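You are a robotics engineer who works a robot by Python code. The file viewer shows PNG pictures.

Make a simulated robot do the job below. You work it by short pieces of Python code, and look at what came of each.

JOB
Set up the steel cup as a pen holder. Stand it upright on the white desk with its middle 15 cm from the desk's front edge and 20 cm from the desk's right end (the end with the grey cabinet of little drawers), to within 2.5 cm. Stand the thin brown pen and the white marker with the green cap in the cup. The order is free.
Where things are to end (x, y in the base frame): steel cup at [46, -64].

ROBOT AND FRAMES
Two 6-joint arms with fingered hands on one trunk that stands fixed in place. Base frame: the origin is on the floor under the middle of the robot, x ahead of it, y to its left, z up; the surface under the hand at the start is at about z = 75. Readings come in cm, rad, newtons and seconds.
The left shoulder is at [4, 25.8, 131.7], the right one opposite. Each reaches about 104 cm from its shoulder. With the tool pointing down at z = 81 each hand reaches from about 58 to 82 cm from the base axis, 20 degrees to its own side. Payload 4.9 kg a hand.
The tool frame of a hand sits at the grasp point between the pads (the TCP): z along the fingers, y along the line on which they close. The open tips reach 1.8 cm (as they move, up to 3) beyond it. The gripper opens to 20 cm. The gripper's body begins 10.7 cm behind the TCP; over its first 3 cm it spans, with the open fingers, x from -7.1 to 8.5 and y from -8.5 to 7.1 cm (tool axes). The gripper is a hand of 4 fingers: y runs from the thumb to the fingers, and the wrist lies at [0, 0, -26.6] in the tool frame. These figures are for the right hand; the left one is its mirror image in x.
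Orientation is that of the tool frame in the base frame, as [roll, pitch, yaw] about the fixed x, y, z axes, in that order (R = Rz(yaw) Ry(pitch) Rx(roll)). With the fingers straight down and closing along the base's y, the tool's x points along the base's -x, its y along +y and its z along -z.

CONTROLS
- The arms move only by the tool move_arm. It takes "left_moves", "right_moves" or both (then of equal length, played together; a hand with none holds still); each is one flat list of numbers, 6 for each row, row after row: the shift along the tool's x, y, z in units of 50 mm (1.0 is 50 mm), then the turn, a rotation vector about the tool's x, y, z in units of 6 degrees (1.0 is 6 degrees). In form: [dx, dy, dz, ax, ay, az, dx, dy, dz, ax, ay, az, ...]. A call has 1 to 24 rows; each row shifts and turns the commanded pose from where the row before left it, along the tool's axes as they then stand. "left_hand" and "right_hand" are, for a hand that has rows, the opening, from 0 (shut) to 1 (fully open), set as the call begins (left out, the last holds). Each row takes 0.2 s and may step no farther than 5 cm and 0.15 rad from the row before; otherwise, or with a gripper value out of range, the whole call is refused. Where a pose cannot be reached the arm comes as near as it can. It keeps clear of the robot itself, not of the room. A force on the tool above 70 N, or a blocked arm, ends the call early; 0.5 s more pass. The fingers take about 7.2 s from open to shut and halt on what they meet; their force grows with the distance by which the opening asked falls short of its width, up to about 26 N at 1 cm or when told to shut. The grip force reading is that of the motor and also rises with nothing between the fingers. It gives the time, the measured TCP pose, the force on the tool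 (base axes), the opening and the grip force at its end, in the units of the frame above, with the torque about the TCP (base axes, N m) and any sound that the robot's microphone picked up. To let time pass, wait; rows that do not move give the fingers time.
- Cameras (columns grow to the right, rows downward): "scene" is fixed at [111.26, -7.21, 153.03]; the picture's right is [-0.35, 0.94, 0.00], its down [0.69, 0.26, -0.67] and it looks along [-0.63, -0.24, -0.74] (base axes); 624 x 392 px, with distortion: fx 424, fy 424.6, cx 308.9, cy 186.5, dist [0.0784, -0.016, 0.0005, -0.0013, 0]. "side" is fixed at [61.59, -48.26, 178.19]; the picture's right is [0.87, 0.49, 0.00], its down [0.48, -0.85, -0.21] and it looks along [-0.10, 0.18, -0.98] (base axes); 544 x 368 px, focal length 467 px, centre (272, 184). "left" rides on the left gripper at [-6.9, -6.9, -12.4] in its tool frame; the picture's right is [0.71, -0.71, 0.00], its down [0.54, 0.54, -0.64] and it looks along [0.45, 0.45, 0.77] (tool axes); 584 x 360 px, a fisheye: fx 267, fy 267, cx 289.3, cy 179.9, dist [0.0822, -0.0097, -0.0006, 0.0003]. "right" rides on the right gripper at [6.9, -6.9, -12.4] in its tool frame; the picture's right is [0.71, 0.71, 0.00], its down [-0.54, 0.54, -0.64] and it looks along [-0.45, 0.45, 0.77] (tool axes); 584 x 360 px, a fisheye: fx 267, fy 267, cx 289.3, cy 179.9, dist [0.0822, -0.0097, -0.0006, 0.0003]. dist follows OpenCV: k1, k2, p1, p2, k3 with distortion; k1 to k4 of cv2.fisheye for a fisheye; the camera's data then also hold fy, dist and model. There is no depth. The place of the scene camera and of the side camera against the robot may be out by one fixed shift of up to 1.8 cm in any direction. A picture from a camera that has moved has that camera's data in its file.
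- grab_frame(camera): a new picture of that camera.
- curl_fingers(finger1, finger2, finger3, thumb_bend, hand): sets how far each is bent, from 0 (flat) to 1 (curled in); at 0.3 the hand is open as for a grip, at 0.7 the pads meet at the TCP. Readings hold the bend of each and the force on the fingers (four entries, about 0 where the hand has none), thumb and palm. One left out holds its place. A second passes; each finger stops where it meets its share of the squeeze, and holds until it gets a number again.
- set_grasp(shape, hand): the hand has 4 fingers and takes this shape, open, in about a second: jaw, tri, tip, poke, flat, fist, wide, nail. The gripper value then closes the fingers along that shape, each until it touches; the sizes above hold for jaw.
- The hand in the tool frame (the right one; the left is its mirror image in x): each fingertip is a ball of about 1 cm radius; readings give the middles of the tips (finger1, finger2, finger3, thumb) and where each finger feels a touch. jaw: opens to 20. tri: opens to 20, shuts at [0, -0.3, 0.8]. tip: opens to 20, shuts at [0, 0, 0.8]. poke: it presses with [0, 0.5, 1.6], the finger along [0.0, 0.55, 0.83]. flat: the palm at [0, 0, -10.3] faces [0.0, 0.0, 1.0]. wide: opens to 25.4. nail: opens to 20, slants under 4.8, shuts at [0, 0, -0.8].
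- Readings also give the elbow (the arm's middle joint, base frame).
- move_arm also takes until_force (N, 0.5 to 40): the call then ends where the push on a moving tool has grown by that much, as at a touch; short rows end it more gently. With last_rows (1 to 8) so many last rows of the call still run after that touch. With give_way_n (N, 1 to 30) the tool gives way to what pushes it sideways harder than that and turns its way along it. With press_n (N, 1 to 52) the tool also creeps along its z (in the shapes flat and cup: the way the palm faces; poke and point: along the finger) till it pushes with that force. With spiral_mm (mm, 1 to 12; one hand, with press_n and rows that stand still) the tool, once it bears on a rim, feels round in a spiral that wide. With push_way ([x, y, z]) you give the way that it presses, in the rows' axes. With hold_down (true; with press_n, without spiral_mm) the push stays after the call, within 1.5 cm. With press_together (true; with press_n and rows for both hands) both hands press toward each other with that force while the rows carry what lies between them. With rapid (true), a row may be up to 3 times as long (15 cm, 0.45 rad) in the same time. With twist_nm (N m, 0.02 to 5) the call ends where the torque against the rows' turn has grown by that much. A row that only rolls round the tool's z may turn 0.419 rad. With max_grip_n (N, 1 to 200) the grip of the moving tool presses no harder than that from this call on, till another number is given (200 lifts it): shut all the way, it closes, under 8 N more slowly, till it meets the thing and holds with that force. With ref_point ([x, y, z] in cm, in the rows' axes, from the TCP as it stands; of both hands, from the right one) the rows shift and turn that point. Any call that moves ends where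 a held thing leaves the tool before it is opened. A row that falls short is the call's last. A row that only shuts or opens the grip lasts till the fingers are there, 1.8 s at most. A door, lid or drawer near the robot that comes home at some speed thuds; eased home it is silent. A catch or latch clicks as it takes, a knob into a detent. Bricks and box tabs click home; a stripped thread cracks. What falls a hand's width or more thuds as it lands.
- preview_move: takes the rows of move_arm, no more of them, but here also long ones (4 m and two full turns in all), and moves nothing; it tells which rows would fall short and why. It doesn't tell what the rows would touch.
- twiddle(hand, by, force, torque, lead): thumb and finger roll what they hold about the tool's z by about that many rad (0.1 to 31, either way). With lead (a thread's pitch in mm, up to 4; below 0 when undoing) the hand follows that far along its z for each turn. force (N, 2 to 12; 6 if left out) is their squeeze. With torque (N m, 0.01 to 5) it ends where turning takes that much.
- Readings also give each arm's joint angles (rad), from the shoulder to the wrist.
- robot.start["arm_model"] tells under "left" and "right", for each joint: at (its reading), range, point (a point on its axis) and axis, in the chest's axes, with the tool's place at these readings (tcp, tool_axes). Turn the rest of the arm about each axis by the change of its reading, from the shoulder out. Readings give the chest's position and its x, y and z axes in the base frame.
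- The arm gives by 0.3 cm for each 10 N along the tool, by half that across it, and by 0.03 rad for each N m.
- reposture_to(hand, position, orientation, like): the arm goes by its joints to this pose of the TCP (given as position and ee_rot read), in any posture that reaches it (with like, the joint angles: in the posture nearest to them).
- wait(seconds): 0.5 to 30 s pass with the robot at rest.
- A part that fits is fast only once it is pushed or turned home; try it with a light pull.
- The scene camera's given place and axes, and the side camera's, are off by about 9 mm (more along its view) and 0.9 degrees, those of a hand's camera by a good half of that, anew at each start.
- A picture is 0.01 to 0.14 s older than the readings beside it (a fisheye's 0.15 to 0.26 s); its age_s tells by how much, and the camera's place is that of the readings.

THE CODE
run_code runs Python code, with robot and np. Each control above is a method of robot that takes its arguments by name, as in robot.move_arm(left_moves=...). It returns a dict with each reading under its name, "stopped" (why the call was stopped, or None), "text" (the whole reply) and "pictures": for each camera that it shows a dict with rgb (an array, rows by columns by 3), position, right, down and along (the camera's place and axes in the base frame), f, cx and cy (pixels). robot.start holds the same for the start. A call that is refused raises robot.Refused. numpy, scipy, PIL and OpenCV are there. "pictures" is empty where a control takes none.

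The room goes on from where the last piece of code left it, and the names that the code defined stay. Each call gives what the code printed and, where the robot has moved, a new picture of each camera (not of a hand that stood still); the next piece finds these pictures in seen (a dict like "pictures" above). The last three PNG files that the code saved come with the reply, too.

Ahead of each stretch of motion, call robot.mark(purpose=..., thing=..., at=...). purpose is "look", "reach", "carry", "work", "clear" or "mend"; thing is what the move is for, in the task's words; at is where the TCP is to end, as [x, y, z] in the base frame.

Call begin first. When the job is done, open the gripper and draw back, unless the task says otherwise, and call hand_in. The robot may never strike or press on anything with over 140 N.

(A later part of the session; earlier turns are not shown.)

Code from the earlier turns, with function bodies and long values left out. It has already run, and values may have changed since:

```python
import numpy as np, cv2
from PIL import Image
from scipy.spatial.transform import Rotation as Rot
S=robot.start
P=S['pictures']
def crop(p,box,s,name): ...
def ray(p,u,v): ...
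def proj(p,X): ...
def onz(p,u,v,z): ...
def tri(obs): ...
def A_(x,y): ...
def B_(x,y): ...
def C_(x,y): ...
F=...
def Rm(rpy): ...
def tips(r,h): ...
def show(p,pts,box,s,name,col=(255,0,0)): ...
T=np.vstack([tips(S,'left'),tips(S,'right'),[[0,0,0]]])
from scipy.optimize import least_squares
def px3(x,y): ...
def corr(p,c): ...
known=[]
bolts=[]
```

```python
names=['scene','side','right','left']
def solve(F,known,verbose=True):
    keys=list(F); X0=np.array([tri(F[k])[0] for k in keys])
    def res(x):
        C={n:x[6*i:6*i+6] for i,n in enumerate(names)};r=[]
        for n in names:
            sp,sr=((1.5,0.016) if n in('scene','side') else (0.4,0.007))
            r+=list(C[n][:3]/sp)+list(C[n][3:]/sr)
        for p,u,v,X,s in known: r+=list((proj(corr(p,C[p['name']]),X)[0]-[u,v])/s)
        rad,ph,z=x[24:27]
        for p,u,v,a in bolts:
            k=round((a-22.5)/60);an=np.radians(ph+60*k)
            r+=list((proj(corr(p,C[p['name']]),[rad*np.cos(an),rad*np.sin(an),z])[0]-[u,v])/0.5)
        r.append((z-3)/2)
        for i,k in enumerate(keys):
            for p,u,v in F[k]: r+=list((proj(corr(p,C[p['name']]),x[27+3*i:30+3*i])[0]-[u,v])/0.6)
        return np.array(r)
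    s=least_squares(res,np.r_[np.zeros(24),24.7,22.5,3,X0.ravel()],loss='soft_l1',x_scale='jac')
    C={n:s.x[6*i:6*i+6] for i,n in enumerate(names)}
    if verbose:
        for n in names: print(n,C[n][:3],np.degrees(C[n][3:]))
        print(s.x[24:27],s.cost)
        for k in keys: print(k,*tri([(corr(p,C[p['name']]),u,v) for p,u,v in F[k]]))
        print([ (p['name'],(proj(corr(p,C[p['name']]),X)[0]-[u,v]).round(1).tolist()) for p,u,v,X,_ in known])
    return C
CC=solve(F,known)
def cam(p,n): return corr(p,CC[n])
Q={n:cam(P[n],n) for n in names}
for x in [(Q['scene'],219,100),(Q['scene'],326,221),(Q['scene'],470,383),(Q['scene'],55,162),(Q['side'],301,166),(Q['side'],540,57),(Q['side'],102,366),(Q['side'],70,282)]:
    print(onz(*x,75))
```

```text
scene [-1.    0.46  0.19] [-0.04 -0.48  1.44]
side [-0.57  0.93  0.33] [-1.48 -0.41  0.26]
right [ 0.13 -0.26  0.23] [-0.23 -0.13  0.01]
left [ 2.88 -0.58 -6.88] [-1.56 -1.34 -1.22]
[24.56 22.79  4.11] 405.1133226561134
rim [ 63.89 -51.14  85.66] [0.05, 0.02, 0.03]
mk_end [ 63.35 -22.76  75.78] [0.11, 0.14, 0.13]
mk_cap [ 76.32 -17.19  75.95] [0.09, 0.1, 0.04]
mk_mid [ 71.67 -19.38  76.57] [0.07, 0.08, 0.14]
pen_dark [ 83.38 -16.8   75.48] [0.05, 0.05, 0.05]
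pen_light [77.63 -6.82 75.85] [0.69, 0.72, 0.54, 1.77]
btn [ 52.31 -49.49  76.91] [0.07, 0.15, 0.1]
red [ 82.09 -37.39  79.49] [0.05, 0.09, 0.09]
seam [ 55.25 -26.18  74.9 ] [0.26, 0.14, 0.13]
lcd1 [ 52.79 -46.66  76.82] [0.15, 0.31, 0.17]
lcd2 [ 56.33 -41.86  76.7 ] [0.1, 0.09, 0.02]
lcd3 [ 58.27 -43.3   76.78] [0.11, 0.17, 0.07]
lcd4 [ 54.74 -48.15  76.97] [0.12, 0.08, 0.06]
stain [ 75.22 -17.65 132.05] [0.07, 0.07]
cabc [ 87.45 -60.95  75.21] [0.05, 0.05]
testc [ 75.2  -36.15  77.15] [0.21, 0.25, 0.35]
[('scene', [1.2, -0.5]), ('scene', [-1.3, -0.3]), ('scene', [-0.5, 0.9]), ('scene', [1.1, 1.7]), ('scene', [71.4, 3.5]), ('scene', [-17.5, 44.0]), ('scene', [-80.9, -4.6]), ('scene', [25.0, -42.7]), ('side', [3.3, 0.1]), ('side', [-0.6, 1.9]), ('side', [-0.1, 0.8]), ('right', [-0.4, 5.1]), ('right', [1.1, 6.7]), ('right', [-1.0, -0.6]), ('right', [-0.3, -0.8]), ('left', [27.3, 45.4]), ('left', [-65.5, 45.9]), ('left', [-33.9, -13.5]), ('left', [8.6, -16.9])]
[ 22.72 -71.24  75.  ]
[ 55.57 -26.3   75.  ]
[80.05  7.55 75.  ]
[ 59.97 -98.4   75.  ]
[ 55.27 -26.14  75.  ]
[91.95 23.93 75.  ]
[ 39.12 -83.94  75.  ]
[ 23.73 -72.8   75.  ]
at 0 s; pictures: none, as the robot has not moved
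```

```python
for i,xy in zip(range(4,8),[(760,132),(709,264),(466,250),(542,123)]): known[i]=(P['scene'],*px3(*xy),T[i],1.3)
F.pop('stain');F.pop('testc')
CC=solve(F,known)
Q={n:cam(P[n],n) for n in names}
for x in [(Q['scene'],219,100),(Q['scene'],326,221),(Q['scene'],470,383),(Q['scene'],55,162),(Q['side'],301,166),(Q['side'],540,57),(Q['side'],102,366),(Q['side'],70,282)]:
    print(onz(*x,75))
```

```text
scene [-1.06  0.61  0.17] [ 0.06 -0.46  1.29]
side [-0.17  1.24  0.38] [-1.32 -0.57  0.33]
right [ 0.08 -0.19  0.3 ] [-0.19 -0.03  0.05]
left [ 0.52  0.11 -0.08] [ 0.13  0.25 -0.23]
[24.46 22.74  4.63] 26.230191341690343
rim [ 63.97 -51.11  85.65] [0.05, 0.04, 0.01]
mk_end [ 63.39 -22.75  75.85] [0.14, 0.16, 0.14]
mk_cap [ 76.35 -17.17  76.  ] [0.05, 0.05, 0.04]
mk_mid [ 71.7  -19.36  76.62] [0.1, 0.03, 0.12]
pen_dark [ 83.4  -16.78  75.51] [0.08, 0.08, 0.03]
pen_light [77.57 -6.05 75.62] [0.07, 0.04, 0.04, 0.02]
btn [ 52.37 -49.46  76.96] [0.06, 0.12, 0.08]
red [ 82.13 -37.36  79.48] [0.06, 0.07, 0.08]
seam [ 55.3  -26.17  74.98] [0.25, 0.11, 0.14]
lcd1 [ 52.85 -46.63  76.87] [0.15, 0.3, 0.15]
lcd2 [ 56.38 -41.84  76.75] [0.11, 0.07, 0.04]
lcd3 [ 58.33 -43.27  76.82] [0.11, 0.17, 0.07]
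lcd4 [ 54.8  -48.11  77.  ] [0.11, 0.07, 0.04]
cabc [ 87.49 -60.89  75.15] [0.05, 0.05]
[('scene', [1.4, -1.0]), ('scene', [-1.2, -0.5]), ('scene', [-0.2, 1.0]), ('scene', [1.4, 1.5]), ('scene', [-0.7, 0.5]), ('scene', [-0.1, -0.2]), ('scene', [0.5, -0.3]), ('scene', [0.2, -0.6]), ('side', [2.0, -1.0]), ('side', [-1.8, 1.3]), ('side', [-1.3, 0.3]), ('right', [-0.6, 3.4]), ('right', [1.9, 5.2]), ('right', [-0.5, -1.1]), ('right', [-0.5, -1.1]), ('left', [-1.0, 0.9]), ('left', [0.3, 2.3]), ('left', [0.8, -0.3]), ('left', [-0.3, -0.4])]
[ 22.72 -71.34  75.  ]
[ 55.53 -26.31  75.  ]
[79.97  7.59 75.  ]
[ 60.12 -98.31  75.  ]
[ 55.36 -26.11  75.  ]
[92.01 23.84 75.  ]
[ 39.19 -83.86  75.  ]
[ 23.79 -72.74  75.  ]
at 0 s; pictures: none, as the robot has not moved
```

```python
AM=S['arm_model'];CH=np.array([0,0,131.7])
def fk(q,h='right',pts=False):
    m=AM[h];R=np.eye(3);t=np.zeros(3);PP=[]
    for i in range(7):
        ax=np.array(m['axis'][i]);p=np.array(m['point'][i]);PP.append(R@p+t+CH)
        if not ax.any(): continue
        Ri=Rot.from_rotvec(ax/np.linalg.norm(ax)*(q[i]-m['at'][i])).as_matrix()
        t=R@(p-Ri@p)+t;R=R@Ri
    pos=R@np.array(m['tcp'])+t+CH;RR=R@np.array(m['tool_axes']).T
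    return (pos,RR,np.array(PP)) if pts else (pos,RR)
IDX=[0,1,3,4,5,6]
def ik(pos,R,q0,h='right'):
    rg=np.array(AM[h]['range'])[IDX]
    def full(x): q=np.zeros(7);q[IDX]=x;return q
    def r(x):
        p,RR=fk(full(x),h);return np.r_[p-pos,30*Rot.from_matrix(RR@R.T).as_rotvec()]
    s=least_squares(r,np.clip(np.array(q0)[IDX],rg[:,0]+1e-4,rg[:,1]-1e-4),bounds=(rg[:,0],rg[:,1]),max_nfev=60)
    return full(s.x),np.linalg.norm(s.fun)
def Rdown(yaw): return Rm([np.pi,0,np.radians(yaw)])  # tool x at yaw deg
q0=np.array(S['right_joint angles'])
print(fk(q0))
for nm,p in [('cup',[64,-51.1,83]),('tgt',[46.2,-64.2,81]),('mk',[66.5,-21.4,76.8]),('mkcap',[73,-18.5,76.8]),('penL',[78.7,-8.2,76]),('penM',[80.3,-11,76]),('penD',[82,-14.2,76])]:
    q,e=ik(np.array(p),Rdown(148.7),q0);print(nm,q,round(e,2),fk(q,pts=True)[2][3])
def circ(c,r,n=24): return np.array([[c[0]+r*np.cos(a),c[1]+r*np.sin(a),c[2]] for a in np.linspace(0,2*np.pi,n,endpoint=False)])
pts=np.vstack([circ([63.97,-51.11,85.65],3.7),circ([63.97,-51.11,76.9],2.85)])
ims=[]
for n,b in [('scene',(175,170,235,230)),('side',(252,256,312,316)),('right',(252,125,322,195))]:
    show(Q[n],pts,b,8,'t.png');ims.append(np.array(Image.open('t.png').resize((480,480))))
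Image.fromarray(np.hstack(ims)).save('t.png')
print('wall',[onz(Q['scene'],*px3(*xy),0) for xy in [(800,445),(1140,290)]], onz(Q['side'],*px3(130,1090),0))
```

```text
(array([ 47.86, -54.49, 106.51]), array([[-0.85,  0.52,  0.  ],
       [ 0.52,  0.85,  0.  ],
       [-0.  ,  0.  , -1.  ]]))
cup [ 0.59  0.46  0.    1.12  1.14 -2.17 -0.46] 0.0 [ 25.29 -42.21 105.6 ]
tgt [-0.01  1.02  0.    1.46  1.59 -1.81 -0.55] 0.0 [  7.1  -57.54 112.03]
mk [ 0.56 -0.08  0.    1.12  0.64 -2.08 -0.28] 0.0 [ 26.64 -22.93 101.99]
mkcap [ 0.83 -0.1   0.    0.67  0.5  -1.82 -0.37] 0.0 [ 33.66 -21.93 109.15]
penL [ 1.1  -0.22  0.    0.17  0.31 -1.43 -0.39] 3.66 [ 37.96 -17.79 118.06]
penM [ 1.11 -0.18  0.    0.17  0.32 -1.41 -0.44] 4.37 [ 38.28 -19.15 118.14]
penD [ 1.11 -0.14  0.    0.17  0.33 -1.39 -0.49] 5.2 [ 38.57 -20.65 118.23]
wall [array([-34.58, -89.11,   0.  ]), array([-97.37, -43.46,   0.  ])] [   3.16 -118.66    0.  ]
at 0 s; pictures: t.png
```

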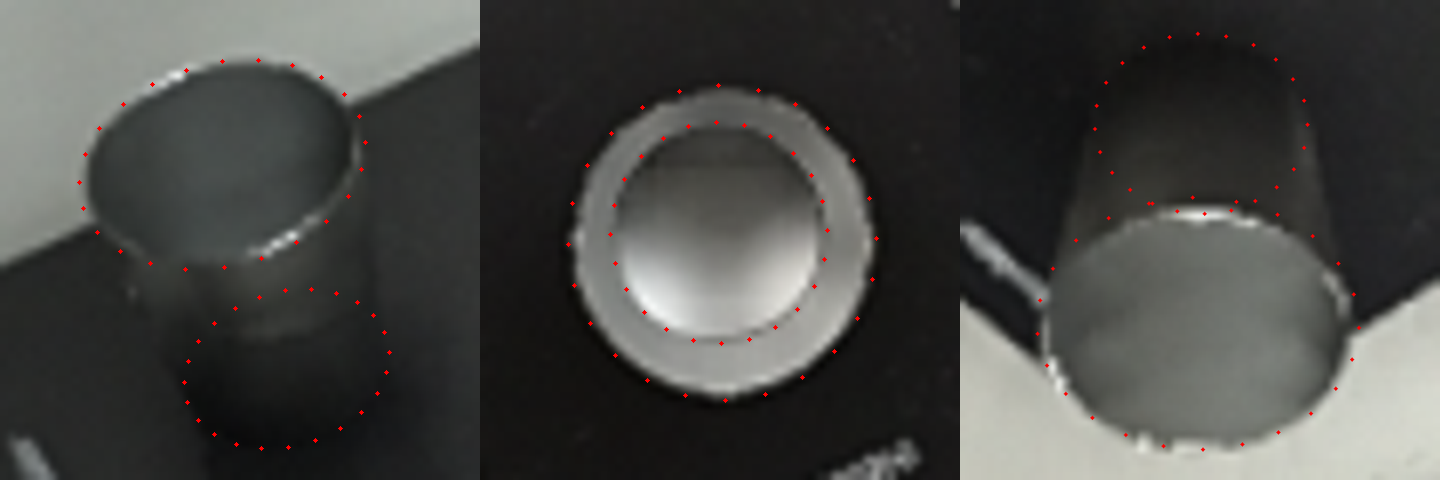

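```python
def unit(v): v=np.array(v,float);return v/np.linalg.norm(v)
def rv(ax,deg): return Rot.from_rotvec(unit(ax)*np.radians(deg)).as_matrix()
pa=unit([77.57-83.4,-6.05+16.78,0]);print(np.degrees(np.arctan2(pa[1],pa[0])))
for p in ([78.4,-7.6,76],[80.3,-11,76],[82.3,-14.8,76]):
  for b in (6,8,10,12,15,20):
    R=rv(pa,-b)@Rdown(118.5)
    q,e=ik(np.array(p),R,[.8,-.1,0,.7,.5,-1.8,-.4]);print(p,b,R[:,2],q,round(e,2))
# insertion: heading of the fingers psi, tilt th, tool x down (+1) or up (-1)
def Rins(psi,th,s):
    h=np.array([np.cos(np.radians(psi)),np.sin(np.radians(psi)),0]);t=np.radians(th)
    z=h*np.sin(t)+np.array([0,0,-np.cos(t)]);x=s*(-h*np.cos(t)+np.array([0,0,-np.sin(t)]))
    return np.array([x,np.cross(z,x),z]).T
for s in (1,-1):
  for psi in (-150,-120,-90,-60,-30,0,30,60):
    q,e=ik(np.array([46.2,-64.2,87.])+3.8*np.array([np.cos(np.radians(psi)),np.sin(np.radians(psi)),0]),Rins(psi,55,s),[0,1,0,1.46,1.59,-1.8,-.55])
    print(s,psi,q,round(e,2),fk(q,pts=True)[2][3])
```

```text
118.51684531309907
[78.4, -7.6, 76] 6 [ 0.09  0.05 -0.99] [ 1.09 -0.21  0.    0.17  0.3  -1.34  0.09] 1.68
[78.4, -7.6, 76] 8 [ 0.12  0.07 -0.99] [ 1.09 -0.21  0.    0.17  0.31 -1.31  0.07] 1.07
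[78.4, -7.6, 76] 10 [ 0.15  0.08 -0.98] [ 1.08 -0.21  0.    0.17  0.31 -1.28  0.05] 0.47
[78.4, -7.6, 76] 12 [ 0.18  0.1  -0.98] [ 1.01 -0.21  0.    0.3   0.33 -1.32  0.05] 0.0
[78.4, -7.6, 76] 15 [ 0.23  0.12 -0.97] [ 0.88 -0.21  0.    0.53  0.35 -1.38  0.05] 0.0
[78.4, -7.6, 76] 20 [ 0.3   0.16 -0.94] [ 0.76 -0.2   0.    0.72  0.37 -1.37  0.01] 0.0
[80.3, -11, 76] 6 [ 0.09  0.05 -0.99] [ 1.1  -0.17  0.    0.17  0.33 -1.32  0.04] 2.54
[80.3, -11, 76] 8 [ 0.12  0.07 -0.99] [ 1.09 -0.16  0.    0.17  0.33 -1.29  0.02] 1.94
[80.3, -11, 76] 10 [ 0.15  0.08 -0.98] [ 1.09 -0.16  0.    0.17  0.34 -1.26 -0.  ] 1.35
[80.3, -11, 76] 12 [ 0.18  0.1  -0.98] [ 1.09 -0.16  0.    0.17  0.34 -1.23 -0.03] 0.77
[80.3, -11, 76] 15 [ 0.23  0.12 -0.97] [ 1.03 -0.15  0.    0.27  0.36 -1.24 -0.04] 0.0
[80.3, -11, 76] 20 [ 0.3   0.16 -0.94] [ 0.84 -0.15  0.    0.59  0.41 -1.32 -0.05] 0.0
[82.3, -14.8, 76] 6 [ 0.09  0.05 -0.99] [ 1.1  -0.12  0.    0.17  0.35 -1.3  -0.02] 3.57
[82.3, -14.8, 76] 8 [ 0.12  0.07 -0.99] [ 1.1  -0.11  0.    0.17  0.36 -1.28 -0.04] 2.99
[82.3, -14.8, 76] 10 [ 0.15  0.08 -0.98] [ 1.1  -0.11  0.    0.17  0.36 -1.25 -0.07] 2.42
[82.3, -14.8, 76] 12 [ 0.18  0.1  -0.98] [ 1.09 -0.11  0.    0.17  0.37 -1.22 -0.09] 1.85
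[82.3, -14.8, 76] 15 [ 0.23  0.12 -0.97] [ 1.08 -0.1   0.    0.17  0.39 -1.17 -0.12] 1.03
[82.3, -14.8, 76] 20 [ 0.3   0.16 -0.94] [ 0.97 -0.09  0.    0.36  0.44 -1.19 -0.15] 0.0
1 -150 [ 0.68  0.46  0.    0.7   0.86 -2.86  1.84] 3.09 [ 27.66 -42.41 107.88]
1 -120 [ 0.26  0.5   0.    1.4   0.63 -2.64  1.27] 0.0 [ 15.59 -43.74 100.92]
1 -90 [-0.03  0.63  0.    1.72  0.38 -2.09  0.69] 0.0 [  6.32 -47.73 101.41]
1 -60 [-0.39  1.    0.    1.91  0.37 -1.51  0.46] 0.0 [ -0.61 -57.15 111.71]
1 -30 [-0.84  1.57  0.    1.89  0.03 -0.92  0.79] 2.29 [  6.17 -63.13 129.25]
1 0 [-0.91  1.57  0.    1.62  1.58  0.41 -1.8 ] 4.85 [  5.99 -63.13 129.1 ]
1 30 [-0.48  1.3   0.    1.31  2.86 -0.86 -3.  ] 3.47 [  2.38 -61.81 121.48]
1 60 [-0.11  1.13  0.    1.06  2.71 -1.63 -2.89] 0.0 [  5.44 -59.55 115.49]
-1 -150 [ 0.68  0.46  0.    0.7   0.86 -2.86 -1.3 ] 3.09 [ 27.66 -42.41 107.87]
-1 -120 [ 0.26  0.5   0.    1.4   0.64 -2.64 -1.87] 0.0 [ 15.58 -43.74 100.92]
-1 -90 [-0.03  0.63  0.    1.72  0.38 -2.09 -2.45] 0.0 [  6.31 -47.74 101.42]
-1 -60 [-0.39  1.    0.    1.91  0.37 -1.51 -2.68] 0.0 [ -0.61 -57.16 111.72]
-1 -30 [-0.84  1.57  0.    1.89  2.68  0.92  0.3 ] 2.29 [  6.19 -63.13 129.26]
-1 0 [-0.91  1.57  0.    1.62  1.58  0.41  1.34] 4.85 [  5.99 -63.13 129.1 ]
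-1 30 [-0.48  1.3   0.    1.31  2.86 -0.85  0.13] 3.46 [  2.34 -61.8  121.43]
-1 60 [-0.11  1.13  0.    1.06  2.71 -1.63  0.25] 0.0 [  5.45 -59.54 115.48]
at 0 s; pictures: none, as the robot has not moved
```

```python
from scipy.spatial.transform import Slerp
from scipy.ndimage import gaussian_filter1d
last=S
def pose(r=None):
    r=r or last; return np.array(r['right_position'],float),Rm(r['right_ee_rot'])
def plan(wps,step=3.6,rstep=0.12,blend=2.5,start=None,n=None):
    W=[start or pose()]+[(np.array(p,float),R) for p,R in wps]
    k=step/rstep
    d=[max(np.linalg.norm(b[0]-a[0]),k*Rot.from_matrix(a[1].T@b[1]).magnitude(),1e-3) for a,b in zip(W,W[1:])]
    s=np.r_[0,np.cumsum(d)];N=600;u=np.linspace(0,s[-1],N)
    Pp=np.stack([np.interp(u,s,[w[0][i] for w in W]) for i in range(3)],1)
    qq=Slerp(s,Rot.from_matrix([w[1] for w in W]))(u).as_quat()
    for i in range(1,N):
        if qq[i]@qq[i-1]<0: qq[i]*=-1
    Z=np.hstack([Pp,qq])
    if len(W)>2 and blend:
        E=np.vstack([2*Z[0]-Z[:0:-1],Z,2*Z[-1]-Z[-2::-1]])
        Z=gaussian_filter1d(E,blend/s[-1]*N,axis=0)[N-1:2*N-1]
    n=n or max(2,int(np.ceil(s[-1]/step))+2)
    w=np.minimum(1,np.minimum((np.arange(n)+1)/2.3,(n-np.arange(n))/3.3));t=np.cumsum(w)/w.sum()*(N-1)
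    Zs=np.stack([np.interp(t,np.arange(N),Z[:,i]) for i in range(7)],1)
    return [W[0]]+[(z[:3],Rot.from_quat(z[3:]).as_matrix()) for z in Zs]
def rows(path):
    out=[]
    for (p,R),(p2,R2) in zip(path,path[1:]):
        out+=list(R.T@(p2-p)/5)+list(np.degrees(Rot.from_matrix(R.T@R2).as_rotvec())/6)
    return [float(x) for x in out]
def rep(r):
    print({k[6:]:r[k] for k in r if k.startswith('right_')},'stopped:',r['stopped'],'t',r['time'])
    ex=[l for l in r['text'].split('\n') if not l.startswith(('left_','right_','chest','time'))]
    print(ex)
def run(path,**kw):
    global last
    rr=rows(path)
    while rr:
        last=robot.move_arm(right_moves=rr[:144],**kw);rr=rr[144:]
        if last['stopped']: break
    rep(last);return last
def hold(n,**kw):
    global last
    last=robot.move_arm(right_moves=[0.]*6*n,**kw);rep(last);return last
cup0=np.array([63.97,-51.11]);Rc=Rdown(148.7)
path=plan([([*cup0,97],Rc),([*cup0,84.5],Rc)],step=2.6)
print(len(path),robot.preview_move(right_moves=rows(path))['text'])
robot.mark(purpose='reach',thing='steel cup',at=[*cup0,84.5])
run(path,right_hand=0.55)
```

```text
16 right hand would fall short: row 4, 6 (row 4: joint 5 at its end (1 is at the shoulder); short by 2.5 cm and 0.017 rad; another posture of the arm reaches the last pose)
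right fingertips at the last pose, as now bent (base frame): [[54.7, -45.5, 83.7], [69.6, -41.8, 83.8], [73.3, -56.8, 83.8], [58.3, -60.5, 83.7]]
{'position': [52.44, -53.75, 103.46], 'ee_rot': [3.134, 0.008, 2.596], 'contact_force': [-0.7, -0.4, -1.1], 'wrist_torque': [0.01, 0.01, 0.01], 'width': 13.03, 'grasp_force': 0.0, 'shape': 'jaw', 'bend': [0.46, 0.46, 0.46, 0.42], 'finger forces': [0.1, 0.0, 0.0, 0.1, 0.0, 0.0], 'fingertips': [[6.91, -0.02, 0.82], [-0.03, 6.84, 0.73], [-6.91, -0.05, 0.83], [-0.03, -7.92, 0.79]], 'joint angles': [0.428, 0.915, 0.0, 1.703, 2.286, -2.882, 0.412], 'elbow': [16.75, -55.3, 112.22]} stopped: None t 1.3
['right hand out of reach, approached as far as the arm can: row 4 (row 4: joint 5 at its end (1 is at the shoulder); short by 2.4 cm and 0.017 rad)', "right joints allow a turn about the tool's z of: [2.618, -3.316]"]
at 1 s; pictures: scene, right, side
```

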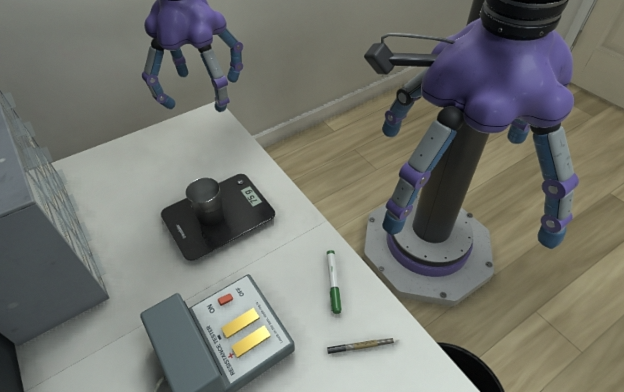

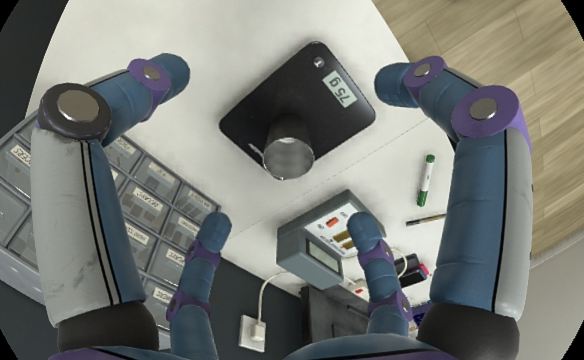

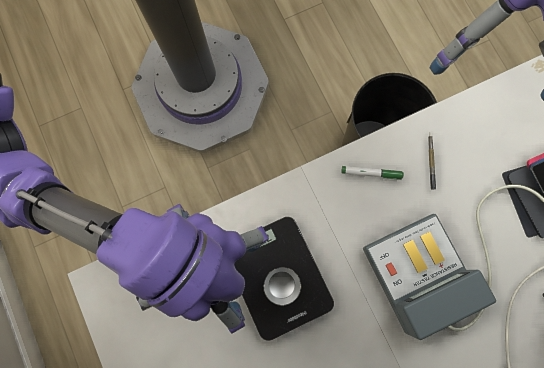

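```python
np.set_printoptions(precision=2,suppress=True,linewidth=160)
def curq(): return np.array(last['right_joint angles'],float)
def check(path,q=None,pr=True):
    q=curq() if q is None else q
    for p,R in path[1:]:
        q,e=ik(p,R,q)
        if pr: print(p,R[:,2],q,round(e,2))
    return q
def prev(path):
    t=robot.preview_move(right_moves=rows(path)[:144])['text'];print(t);return 'fall short' not in t
q1,e=ik(np.array([*cup0,92]),Rc,[0.59,0.46,0,1.12,1.14,-2.17,-0.46]);print(q1,e)
for t in np.linspace(0,1,7):
    p,R=fk(curq()*(1-t)+q1*t);print(p,R[:,2])
wp=[fk(curq()*(1-t)+q1*t) for t in (.25,.5,.75)]+[([*cup0,92],Rc),([*cup0,83.5],Rc)]
path=plan(wp,step=2.4,blend=1.5)
check(path);prev(path)
```

```text
[ 0.65  0.5   0.    1.25  1.4  -2.5  -0.2 ] 3.1348234926963076e-14
[ 52.49 -53.74 103.44] [ 0.01  0.   -1.  ]
[ 54.58 -54.11 101.73] [ 0.02  0.01 -1.  ]
[ 56.61 -54.18  99.88] [ 0.03  0.02 -1.  ]
[ 58.56 -53.91  97.93] [ 0.03  0.03 -1.  ]
[ 60.45 -53.31  95.94] [ 0.02  0.02 -1.  ]
[ 62.25 -52.38  93.94] [ 0.01  0.01 -1.  ]
[ 63.97 -51.11  92.  ] [ 0. -0. -1.]
[ 53.2  -53.85 102.83] [ 0.01  0.01 -1.  ] [ 0.44  0.89  0.    1.68  2.24 -2.86  0.38] 0.02
[ 54.7  -54.03 101.56] [ 0.02  0.01 -1.  ] [ 0.47  0.84  0.    1.62  2.13 -2.82  0.31] 0.0
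[ 56.38 -54.07 100.04] [ 0.03  0.02 -1.  ] [ 0.5   0.78  0.    1.56  2.01 -2.77  0.22] 0.0
[ 58.   -53.91  98.46] [ 0.03  0.02 -1.  ] [ 0.53  0.72  0.    1.5   1.89 -2.72  0.14] 0.0
[ 59.56 -53.52  96.86] [ 0.02  0.02 -1.  ] [ 0.56  0.67  0.    1.44  1.77 -2.66  0.05] 0.0
[ 61.05 -52.92  95.26] [ 0.02  0.02 -1.  ] [ 0.59  0.61  0.    1.38  1.65 -2.61 -0.03] 0.0
[ 62.45 -52.13  93.67] [ 0.01  0.01 -1.  ] [ 0.61  0.56  0.    1.32  1.53 -2.56 -0.11] 0.0
[ 63.55 -51.4   91.97] [ 0.  0. -1.] [ 0.63  0.51  0.    1.26  1.42 -2.49 -0.2 ] 0.0
[ 63.94 -51.13  89.9 ] [ 0.  0. -1.] [ 0.63  0.49  0.    1.23  1.33 -2.42 -0.27] 0.0
[ 63.97 -51.11  87.64] [ 0.  0. -1.] [ 0.61  0.48  0.    1.2   1.27 -2.33 -0.34] 0.0
[ 63.97 -51.11  85.57] [ 0.  0. -1.] [ 0.6   0.47  0.    1.17  1.21 -2.26 -0.39] 0.0
[ 63.97 -51.11  84.19] [ 0.  0. -1.] [ 0.59  0.46  0.    1.14  1.17 -2.21 -0.43] 0.0
[ 63.97 -51.11  83.5 ] [ 0.  0. -1.] [ 0.59  0.46  0.    1.13  1.16 -2.19 -0.45] 0.0
every row is in reach
right fingertips at the last pose, as now bent (base frame): [[58.6, -47.7, 82.8], [67.3, -45.6, 82.9], [69.4, -54.2, 82.9], [60.4, -56.8, 82.8]]
at 2 s; pictures: scene, right, side
```

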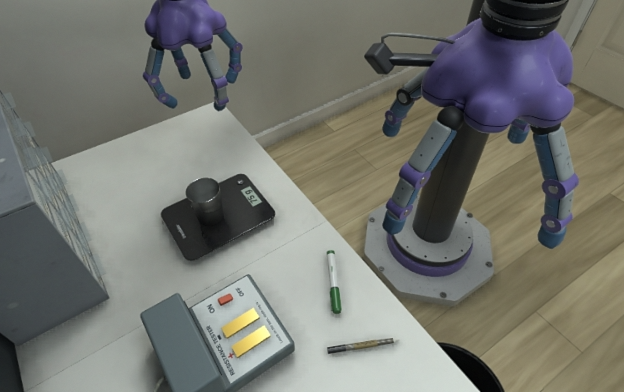

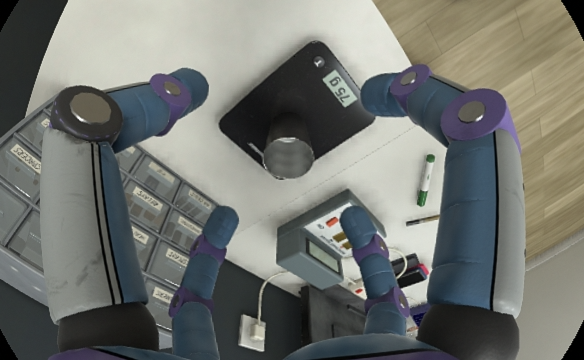

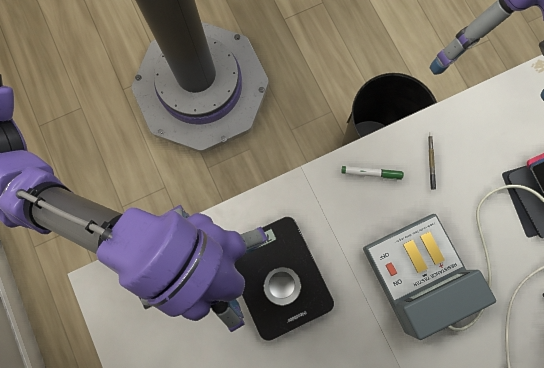

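```python
robot.mark(purpose='reach',thing='steel cup',at=[*cup0,83.5])
run(path)
```

```text
{'position': [63.95, -50.92, 83.54], 'ee_rot': [3.137, 0.0, 2.594], 'contact_force': [-0.5, 0.1, -0.2], 'wrist_torque': [0.0, 0.01, -0.02], 'width': 10.98, 'grasp_force': 0.1, 'shape': 'jaw', 'bend': [0.48, 0.48, 0.48, 0.48], 'finger forces': [0.1, 0.0, 0.0, 0.1, 0.0, 0.1], 'fingertips': [[6.42, -0.07, 0.79], [0.05, 6.41, 0.88], [-6.36, -0.01, 0.88], [0.07, -6.43, 0.82]], 'joint angles': [0.585, 0.459, 0.0, 1.14, 1.164, -2.194, -0.44], 'elbow': [25.4, -42.43, 105.61]} stopped: None t 4.8
["right joints allow a turn about the tool's z of: [3.316, -2.443]"]
at 5 s; pictures: scene, right, side
```

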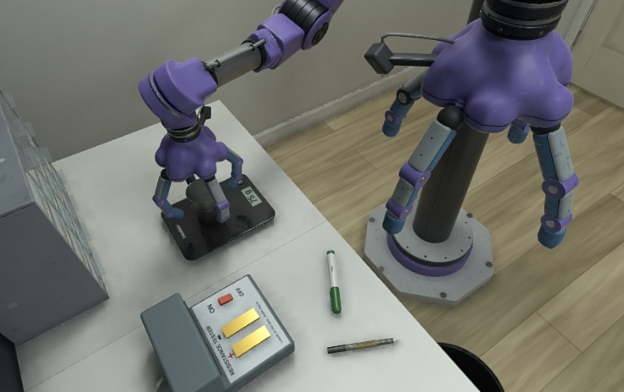

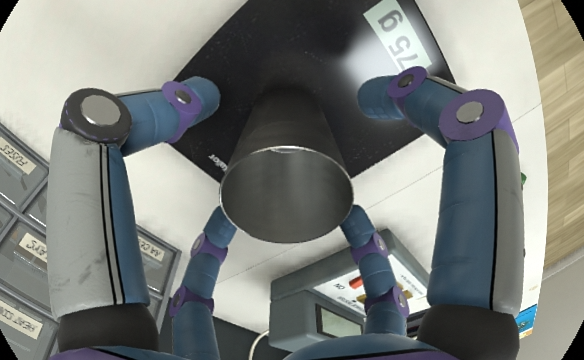

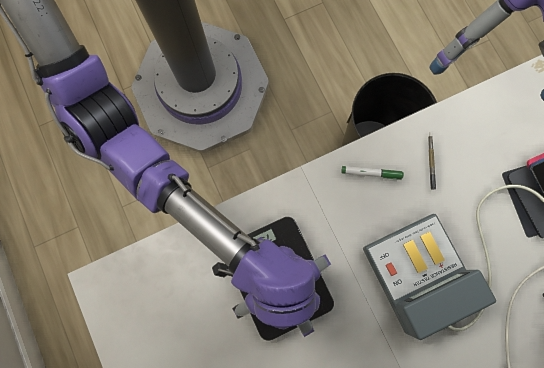

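```python
show(cam(seen['right'],'right'),pts,(190,60,390,260),4,'a.png')
H={'cup':dict(seen)}
robot.mark(purpose='reach',thing='steel cup',at=[*cup0,83.5])
hold(1,right_hand=0.0,max_grip_n=10)
tgt=np.array([46.2,-64.1])
Rt=Rdown(148.7)
path=plan([([*cup0,88.5],Rc),([*tgt,88],Rt),([*tgt,82.6],Rt)],step=2.6,blend=1.6)
check(path);prev(path)
```

```text
{'position': [63.96, -50.93, 83.52], 'ee_rot': [3.137, 0.001, 2.594], 'contact_force': [-1.2, -0.1, -0.9], 'mean force': [0.01, -0.01, 0.01], 'wrist_torque': [-0.01, -0.02, 0.04], 'width': 6.01, 'grasp_force': 9.9, 'shape': 'jaw', 'bend': [0.58, 0.57, 0.58, 0.59], 'finger forces': [8.5, 8.5, 9.0, 0.1, 8.3, 0.0], 'fingertips': [[3.94, 0.04, 0.82], [0.02, 4.38, 0.76], [-4.11, -0.01, 0.87], [0.07, -3.66, 0.79]], 'touch': [[3.15, -0.06, 0.73], [-0.09, 3.61, 0.65], [-3.27, 0.0, 0.71], [0.07, -3.0, 0.57]], 'joint angles': [0.585, 0.459, 0.0, 1.14, 1.162, -2.192, -0.44], 'elbow': [25.29, -42.46, 105.66]} stopped: None t 7.6
["right joints allow a turn about the tool's z of: [3.316, -2.443]"]
[ 63.96 -50.97  84.59] [ 0.  0. -1.] [ 0.59  0.46  0.    1.16  1.19 -2.23 -0.41] 0.0
[ 63.88 -51.11  86.63] [ 0.  0. -1.] [ 0.6   0.48  0.    1.19  1.24 -2.3  -0.36] 0.0
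[ 63.12 -51.72  88.13] [ 0.  0. -1.] [ 0.59  0.5   0.    1.23  1.31 -2.36 -0.31] 0.0
[ 61.4  -52.99  88.41] [ 0.  0. -1.] [ 0.54  0.55  0.    1.28  1.38 -2.38 -0.29] 0.0
[ 59.41 -54.44  88.37] [ 0.  0. -1.] [ 0.48  0.61  0.    1.34  1.45 -2.37 -0.28] 0.0
[ 57.42 -55.9   88.32] [ 0.  0. -1.] [ 0.42  0.68  0.    1.38  1.51 -2.34 -0.28] 0.0
[ 55.43 -57.35  88.26] [ 0.  0. -1.] [ 0.36  0.75  0.    1.43  1.56 -2.3  -0.29] 0.0
[ 53.44 -58.81  88.2 ] [ 0.  0. -1.] [ 0.29  0.83  0.    1.46  1.61 -2.24 -0.3 ] 0.0
[ 51.44 -60.27  88.15] [ 0.  0. -1.] [ 0.22  0.91  0.    1.49  1.65 -2.16 -0.33] 0.0
[ 49.45 -61.72  88.09] [ 0.  0. -1.] [ 0.13  1.    0.    1.52  1.7  -2.06 -0.37] 0.0
[ 47.57 -63.1   87.9 ] [ 0.  0. -1.] [ 0.03  1.11  0.    1.54  1.74 -1.94 -0.42] 0.0
[ 46.43 -63.93  86.81] [ 0.  0. -1.] [-0.03  1.15  0.    1.54  1.74 -1.85 -0.46] 0.0
[ 46.21 -64.09  84.83] [ 0.  0. -1.] [-0.03  1.11  0.    1.52  1.69 -1.83 -0.49] 0.0
[ 46.2  -64.1   83.35] [ 0.  0. -1.] [-0.02  1.07  0.    1.5   1.65 -1.83 -0.51] 0.0
[ 46.2 -64.1  82.6] [ 0.  0. -1.] [-0.02  1.05  0.    1.48  1.63 -1.82 -0.53] 0.0
every row is in reach
right fingertips at the last pose, as now bent (base frame): [[42.9, -62.1, 81.9], [48.5, -60.4, 81.9], [49.7, -66.2, 81.9], [44.3, -67.3, 81.9]]
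at 8 s; pictures: scene, right, side, a.png
```

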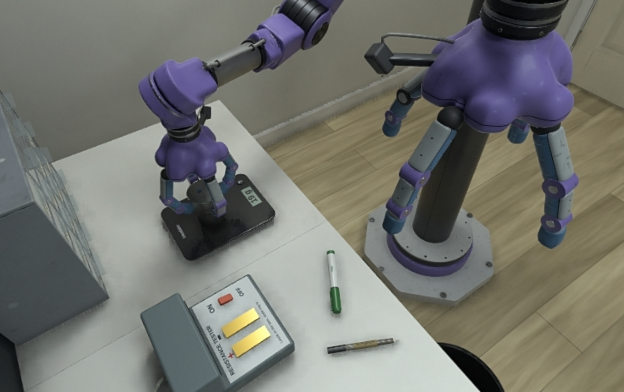

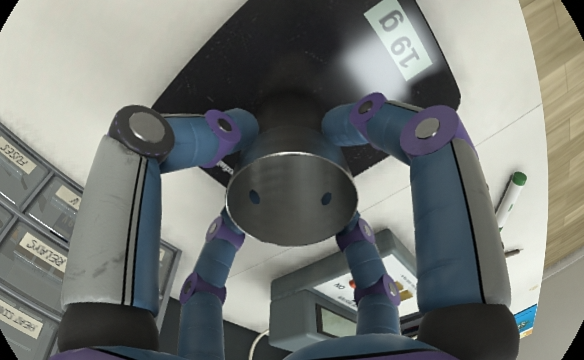

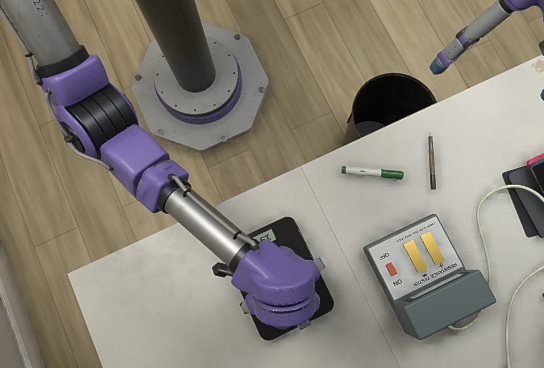

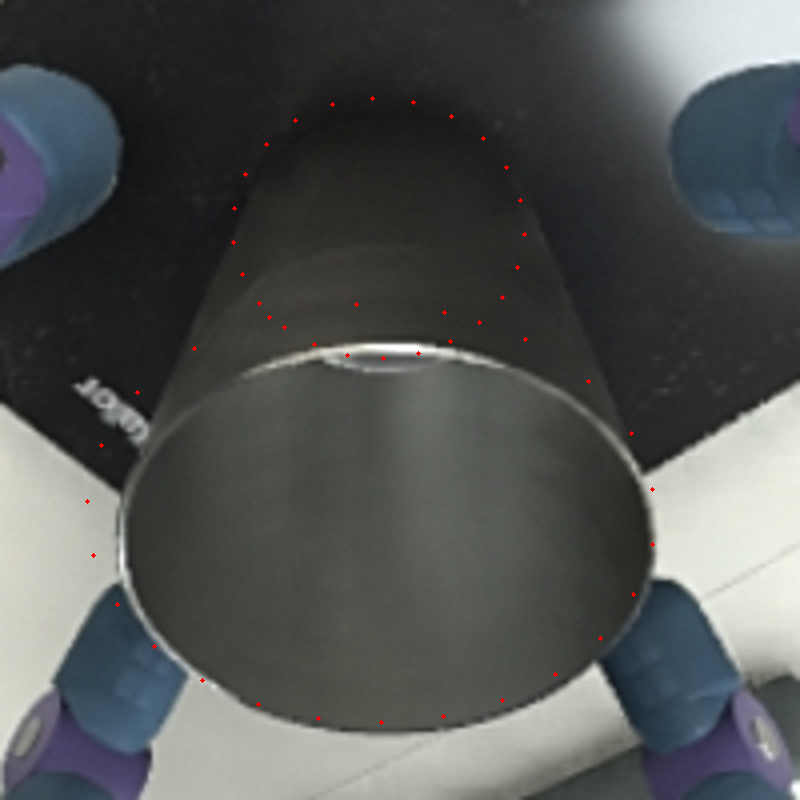

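```python
tt=tgt-[0.25,0.27]
path=plan([([63.96,-50.93,88.0],Rc),([*tt,87.5],Rt),([*tt,82.6],Rt)],step=2.6,blend=1.6)
if prev(path):
    robot.mark(purpose='carry',thing='steel cup',at=[*tt,81.6])
    run(path)
    if not last['stopped']:
        last=robot.move_arm(right_moves=[0,0,0.04,0,0,0]*10,until_force=2.5);rep(last)
```

```text
every row is in reach
right fingertips at the last pose, as now bent (base frame): [[42.7, -62.4, 81.9], [48.2, -60.7, 81.9], [49.4, -66.5, 81.9], [44.1, -67.6, 81.9]]
{'position': [45.97, -64.57, 82.72], 'ee_rot': [3.14, -0.001, 2.594], 'contact_force': [0.7, -0.1, -1.5], 'wrist_torque': [-0.03, 0.05, -0.01], 'width': 3.85, 'grasp_force': 9.5, 'shape': 'jaw', 'bend': [0.69, 0.68, 0.68, 0.64], 'finger forces': [3.8, 0.0, 3.8, 0.1, 2.8, 1.1], 'fingertips': [[1.73, 0.03, 0.17], [-0.05, 2.0, 0.2], [-2.01, 0.13, 0.37], [0.05, -1.95, 0.38]], 'touch': [[5.22, -0.31, -6.38], None, [-2.0, -0.28, -0.62], [-0.22, -3.16, -2.57]], 'joint angles': [-0.028, 1.07, 0.0, 1.482, 1.642, -1.813, -0.532], 'elbow': [6.66, -58.51, 113.62]} stopped: None t 11.1
["right joints allow a turn about the tool's z of: [3.491, -2.443]"]
{'position': [46.03, -64.4, 80.73], 'ee_rot': [-3.141, -0.002, 2.594], 'contact_force': [-0.7, -0.4, -0.4], 'wrist_torque': [0.0, -0.01, 0.04], 'width': 3.56, 'grasp_force': 9.8, 'shape': 'jaw', 'bend': [0.69, 0.69, 0.68, 0.64], 'finger forces': [5.0, 0.1, 4.9, 0.0, 3.7, 1.3], 'fingertips': [[1.82, 0.12, 0.34], [0.01, 1.8, 0.24], [-2.01, 0.13, 0.37], [0.03, -1.97, 0.4]], 'touch': [[5.19, -0.25, -6.46], None, [-2.08, -0.26, -0.65], [-0.18, -3.21, -2.62]], 'joint angles': [-0.014, 1.018, 0.0, 1.452, 1.588, -1.806, -0.559], 'elbow': [7.21, -57.77, 111.87]} stopped: None t 13.4
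["right joints allow a turn about the tool's z of: [3.491, -2.443]"]
at 13 s; pictures: scene, right, side
```

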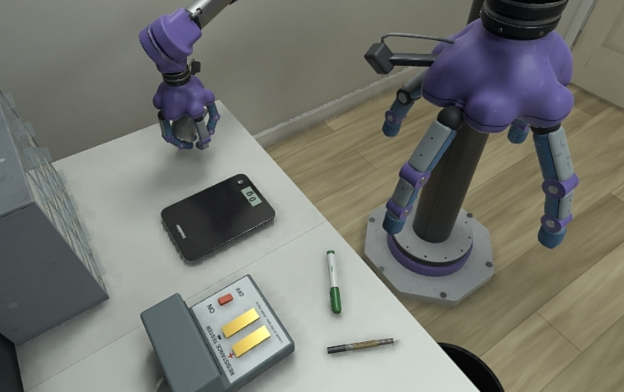

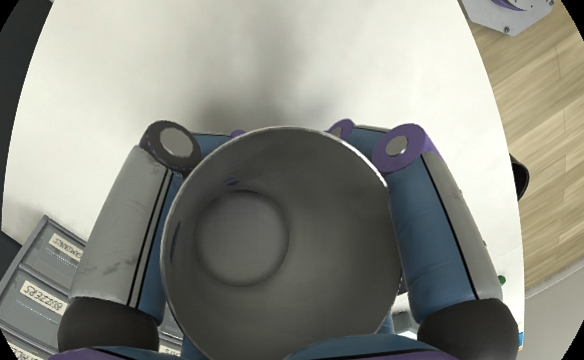

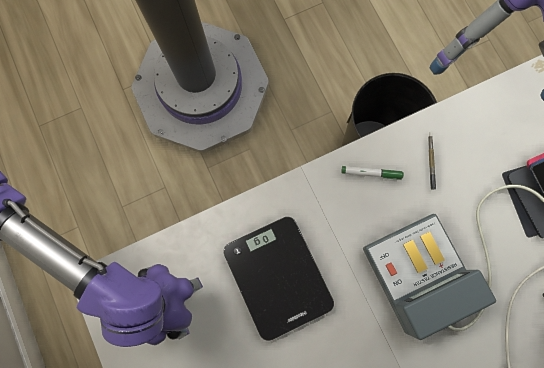

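```python
H['cage']=dict(seen)
show(seen['right'],[],(130,100,450,360),4,'a.png')
show(seen['scene'],[],(135,65,235,175),9,'b.png')
show(H['cup']['right'],[],(190,60,390,260),4,'c.png')
```

```text
at 13 s; pictures: a.png, b.png, c.png
```

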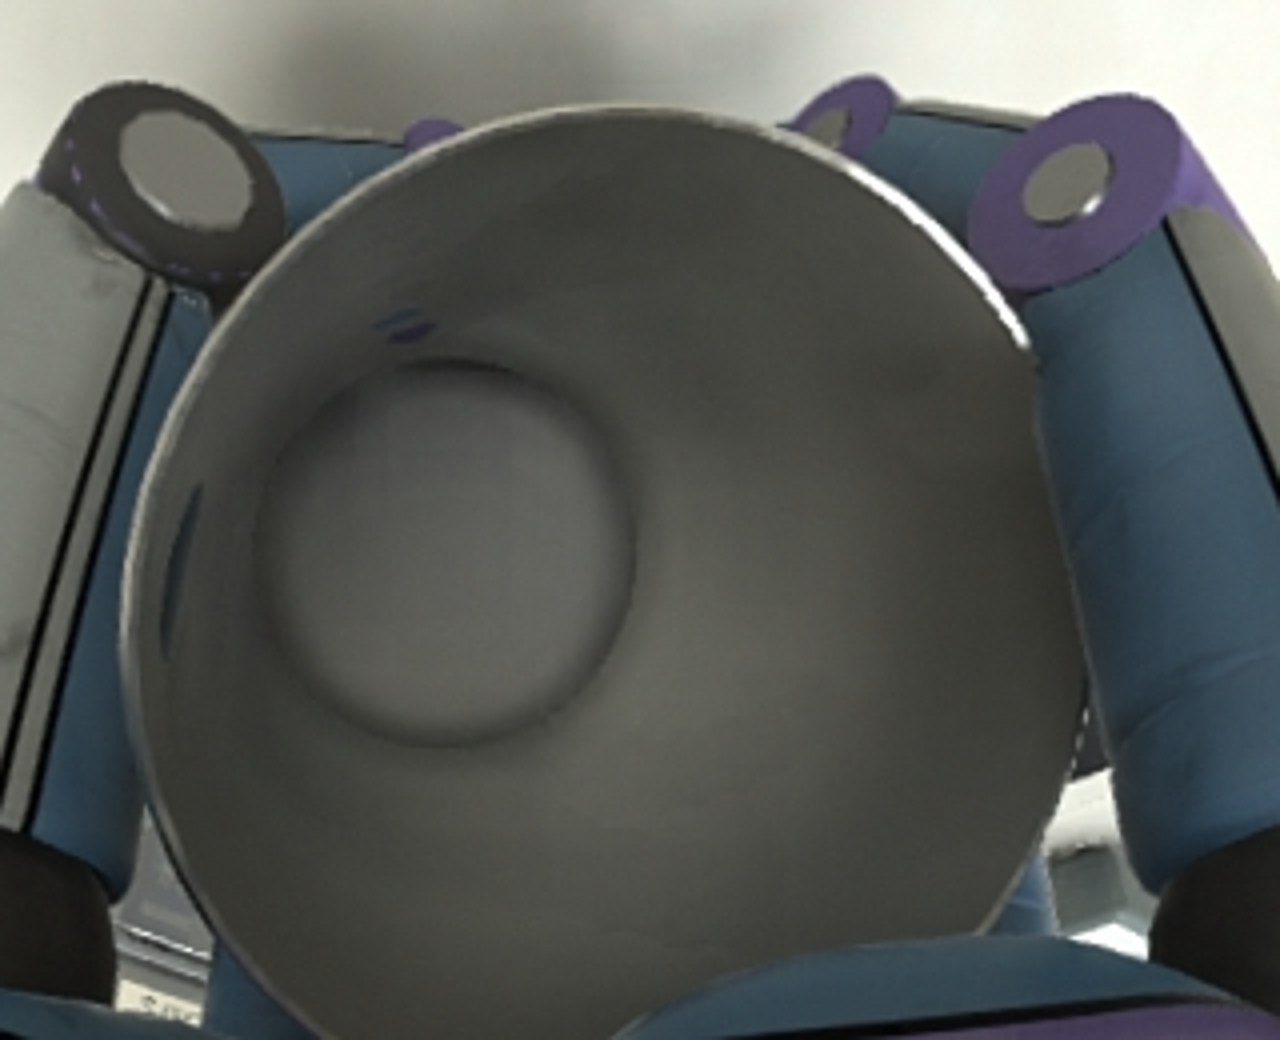

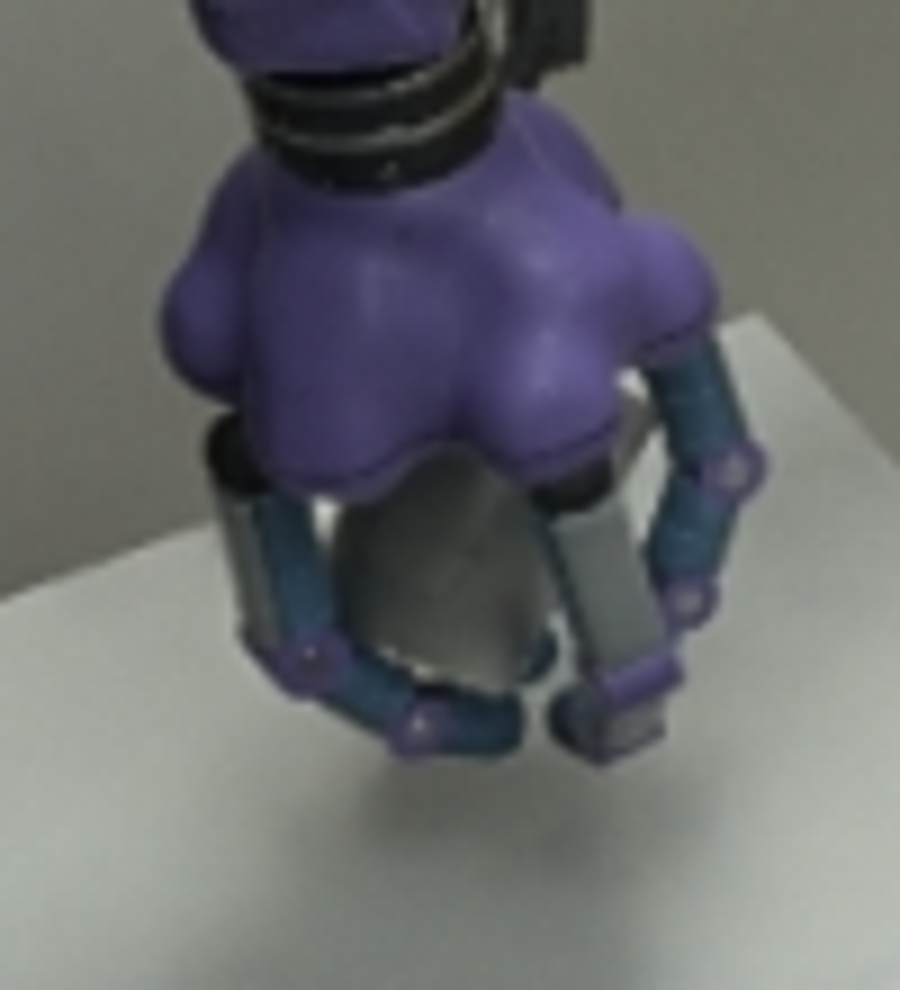

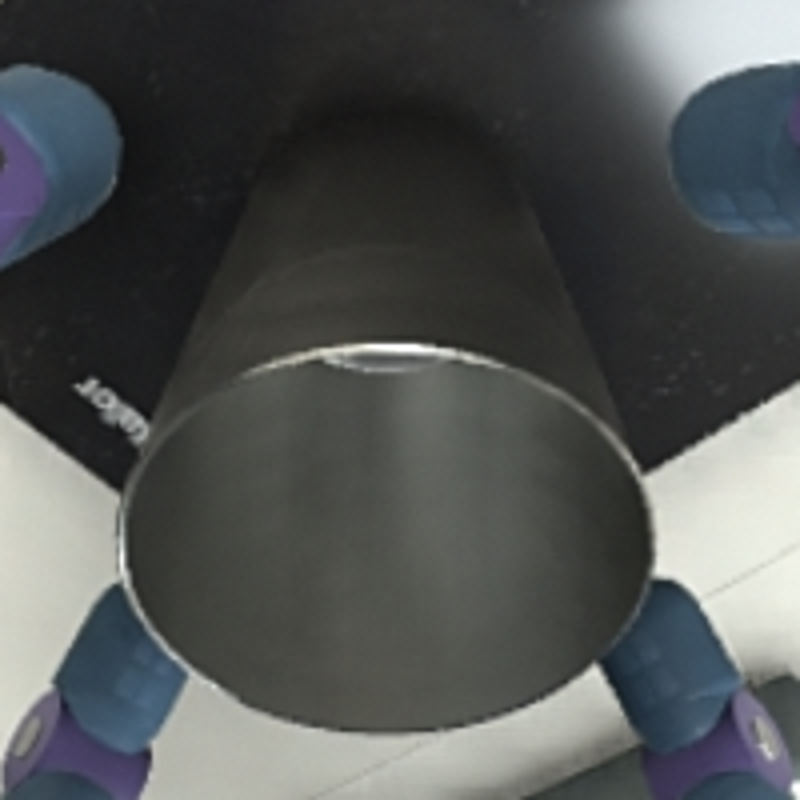

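```python
def toolcam(p,r):
    pos,R=pose(r);q=cam(p,'right');q['position']=R.T@(q['position']-pos)
    for k in('right','down','along'): q[k]=R.T@q[k]
    return q
TC=toolcam(seen['right'],last);print(TC['position'])
def cpx(L,box,s): return [(box[0]+(x+.5)/s-.5,box[1]+(y+.5)/s-.5) for x,y in L]
def cres(p,L,c,a,r):
    out=[]
    for u,v in L:
        o,d=ray(p,u,v);X=o+d*((c-o)@a)/(d@a);out.append(np.linalg.norm(X-c)-r)
    return out
L0=cpx([(390,343),(250,373),(165,430),(118,530),(150,633),(240,703),(390,731),(520,708),(610,648),(654,540),(620,440),(520,367)],(190,60),4)
p0=cam(H['cup']['right'],'right')
for z in (85.1,85.3,85.5,85.7):
    s=least_squares(lambda x:cres(p0,L0,np.array([x[0],x[1],z]),np.array([0,0,1.]),x[2]),[64,-51,3.6]);print(z,s.x,s.cost)
Lr=cpx([(620,103),(450,134),(300,226),(200,352),(135,500),(119,630),(148,800),(215,935),(300,1022),(780,128),(900,190),(1010,305),(1085,740),(1045,840),(995,925)],(130,100),4)
Lb=cpx([(450,359),(320,405),(255,545),(300,675),(440,747),(560,708),(636,550),(590,420)],(130,100),4)
def f(x):
    a=unit([x[3],x[4],-1]);c=x[:3]
    return np.r_[cres(TC,Lr,c,a,3.58),cres(TC,Lb,c-a*x[5],a,x[6]),(x[5]-8.3)*.3]
s=least_squares(f,[2,-1,-7,.7,-.4,8.3,2.6]);ca=unit([s.x[3],s.x[4],-1]);crim=s.x[:3];cbot=crim-ca*8.6
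print(s.x,s.cost,'axis',ca,np.degrees(np.arccos(-ca[2])),'bottom',cbot)
def circ3(c,a,r,n=24):
    e1=unit(np.cross(a,[0.1,1,0.2]));e2=np.cross(a,e1)
    return np.array([c+r*(np.cos(t)*e1+np.sin(t)*e2) for t in np.linspace(0,2*np.pi,n,endpoint=False)])
cp=np.vstack([circ3(crim,ca,3.58),circ3(cbot,ca,2.8)])
print(cp[:24][np.argmin(cp[:24,2])],cp[24:][np.argmax(cp[24:,2])])
pos,R=pose()
show(TC,cp,(130,100,450,360),3,'a.png')
show(cam(seen['scene'],'scene'),np.vstack([pos+cp@R.T,tips(last,'right')]),(135,65,235,175),9,'b.png')
print('axis base',R@ca)
```

```text
[  6.97  -6.81 -12.03]
85.1 [ 64.85 -50.69   3.78] 0.004936330815565255
85.3 [ 64.65 -50.73   3.71] 0.004750817000155461
85.5 [ 64.46 -50.78   3.63] 0.004568856194602678
85.7 [ 64.26 -50.82   3.56] 0.004390448398907759
[ 3.03 -2.33 -8.1   1.22 -0.4   8.34  2.73] 0.005145597589892036 axis [ 0.75 -0.25 -0.61] 52.16968577496759 bottom [-3.42 -0.2  -2.83]
[  0.97  -1.56 -10.93] [-1.81 -0.8  -0.62]
axis base [-0.77  0.18  0.61]
at 13 s; pictures: a.png, b.png
```

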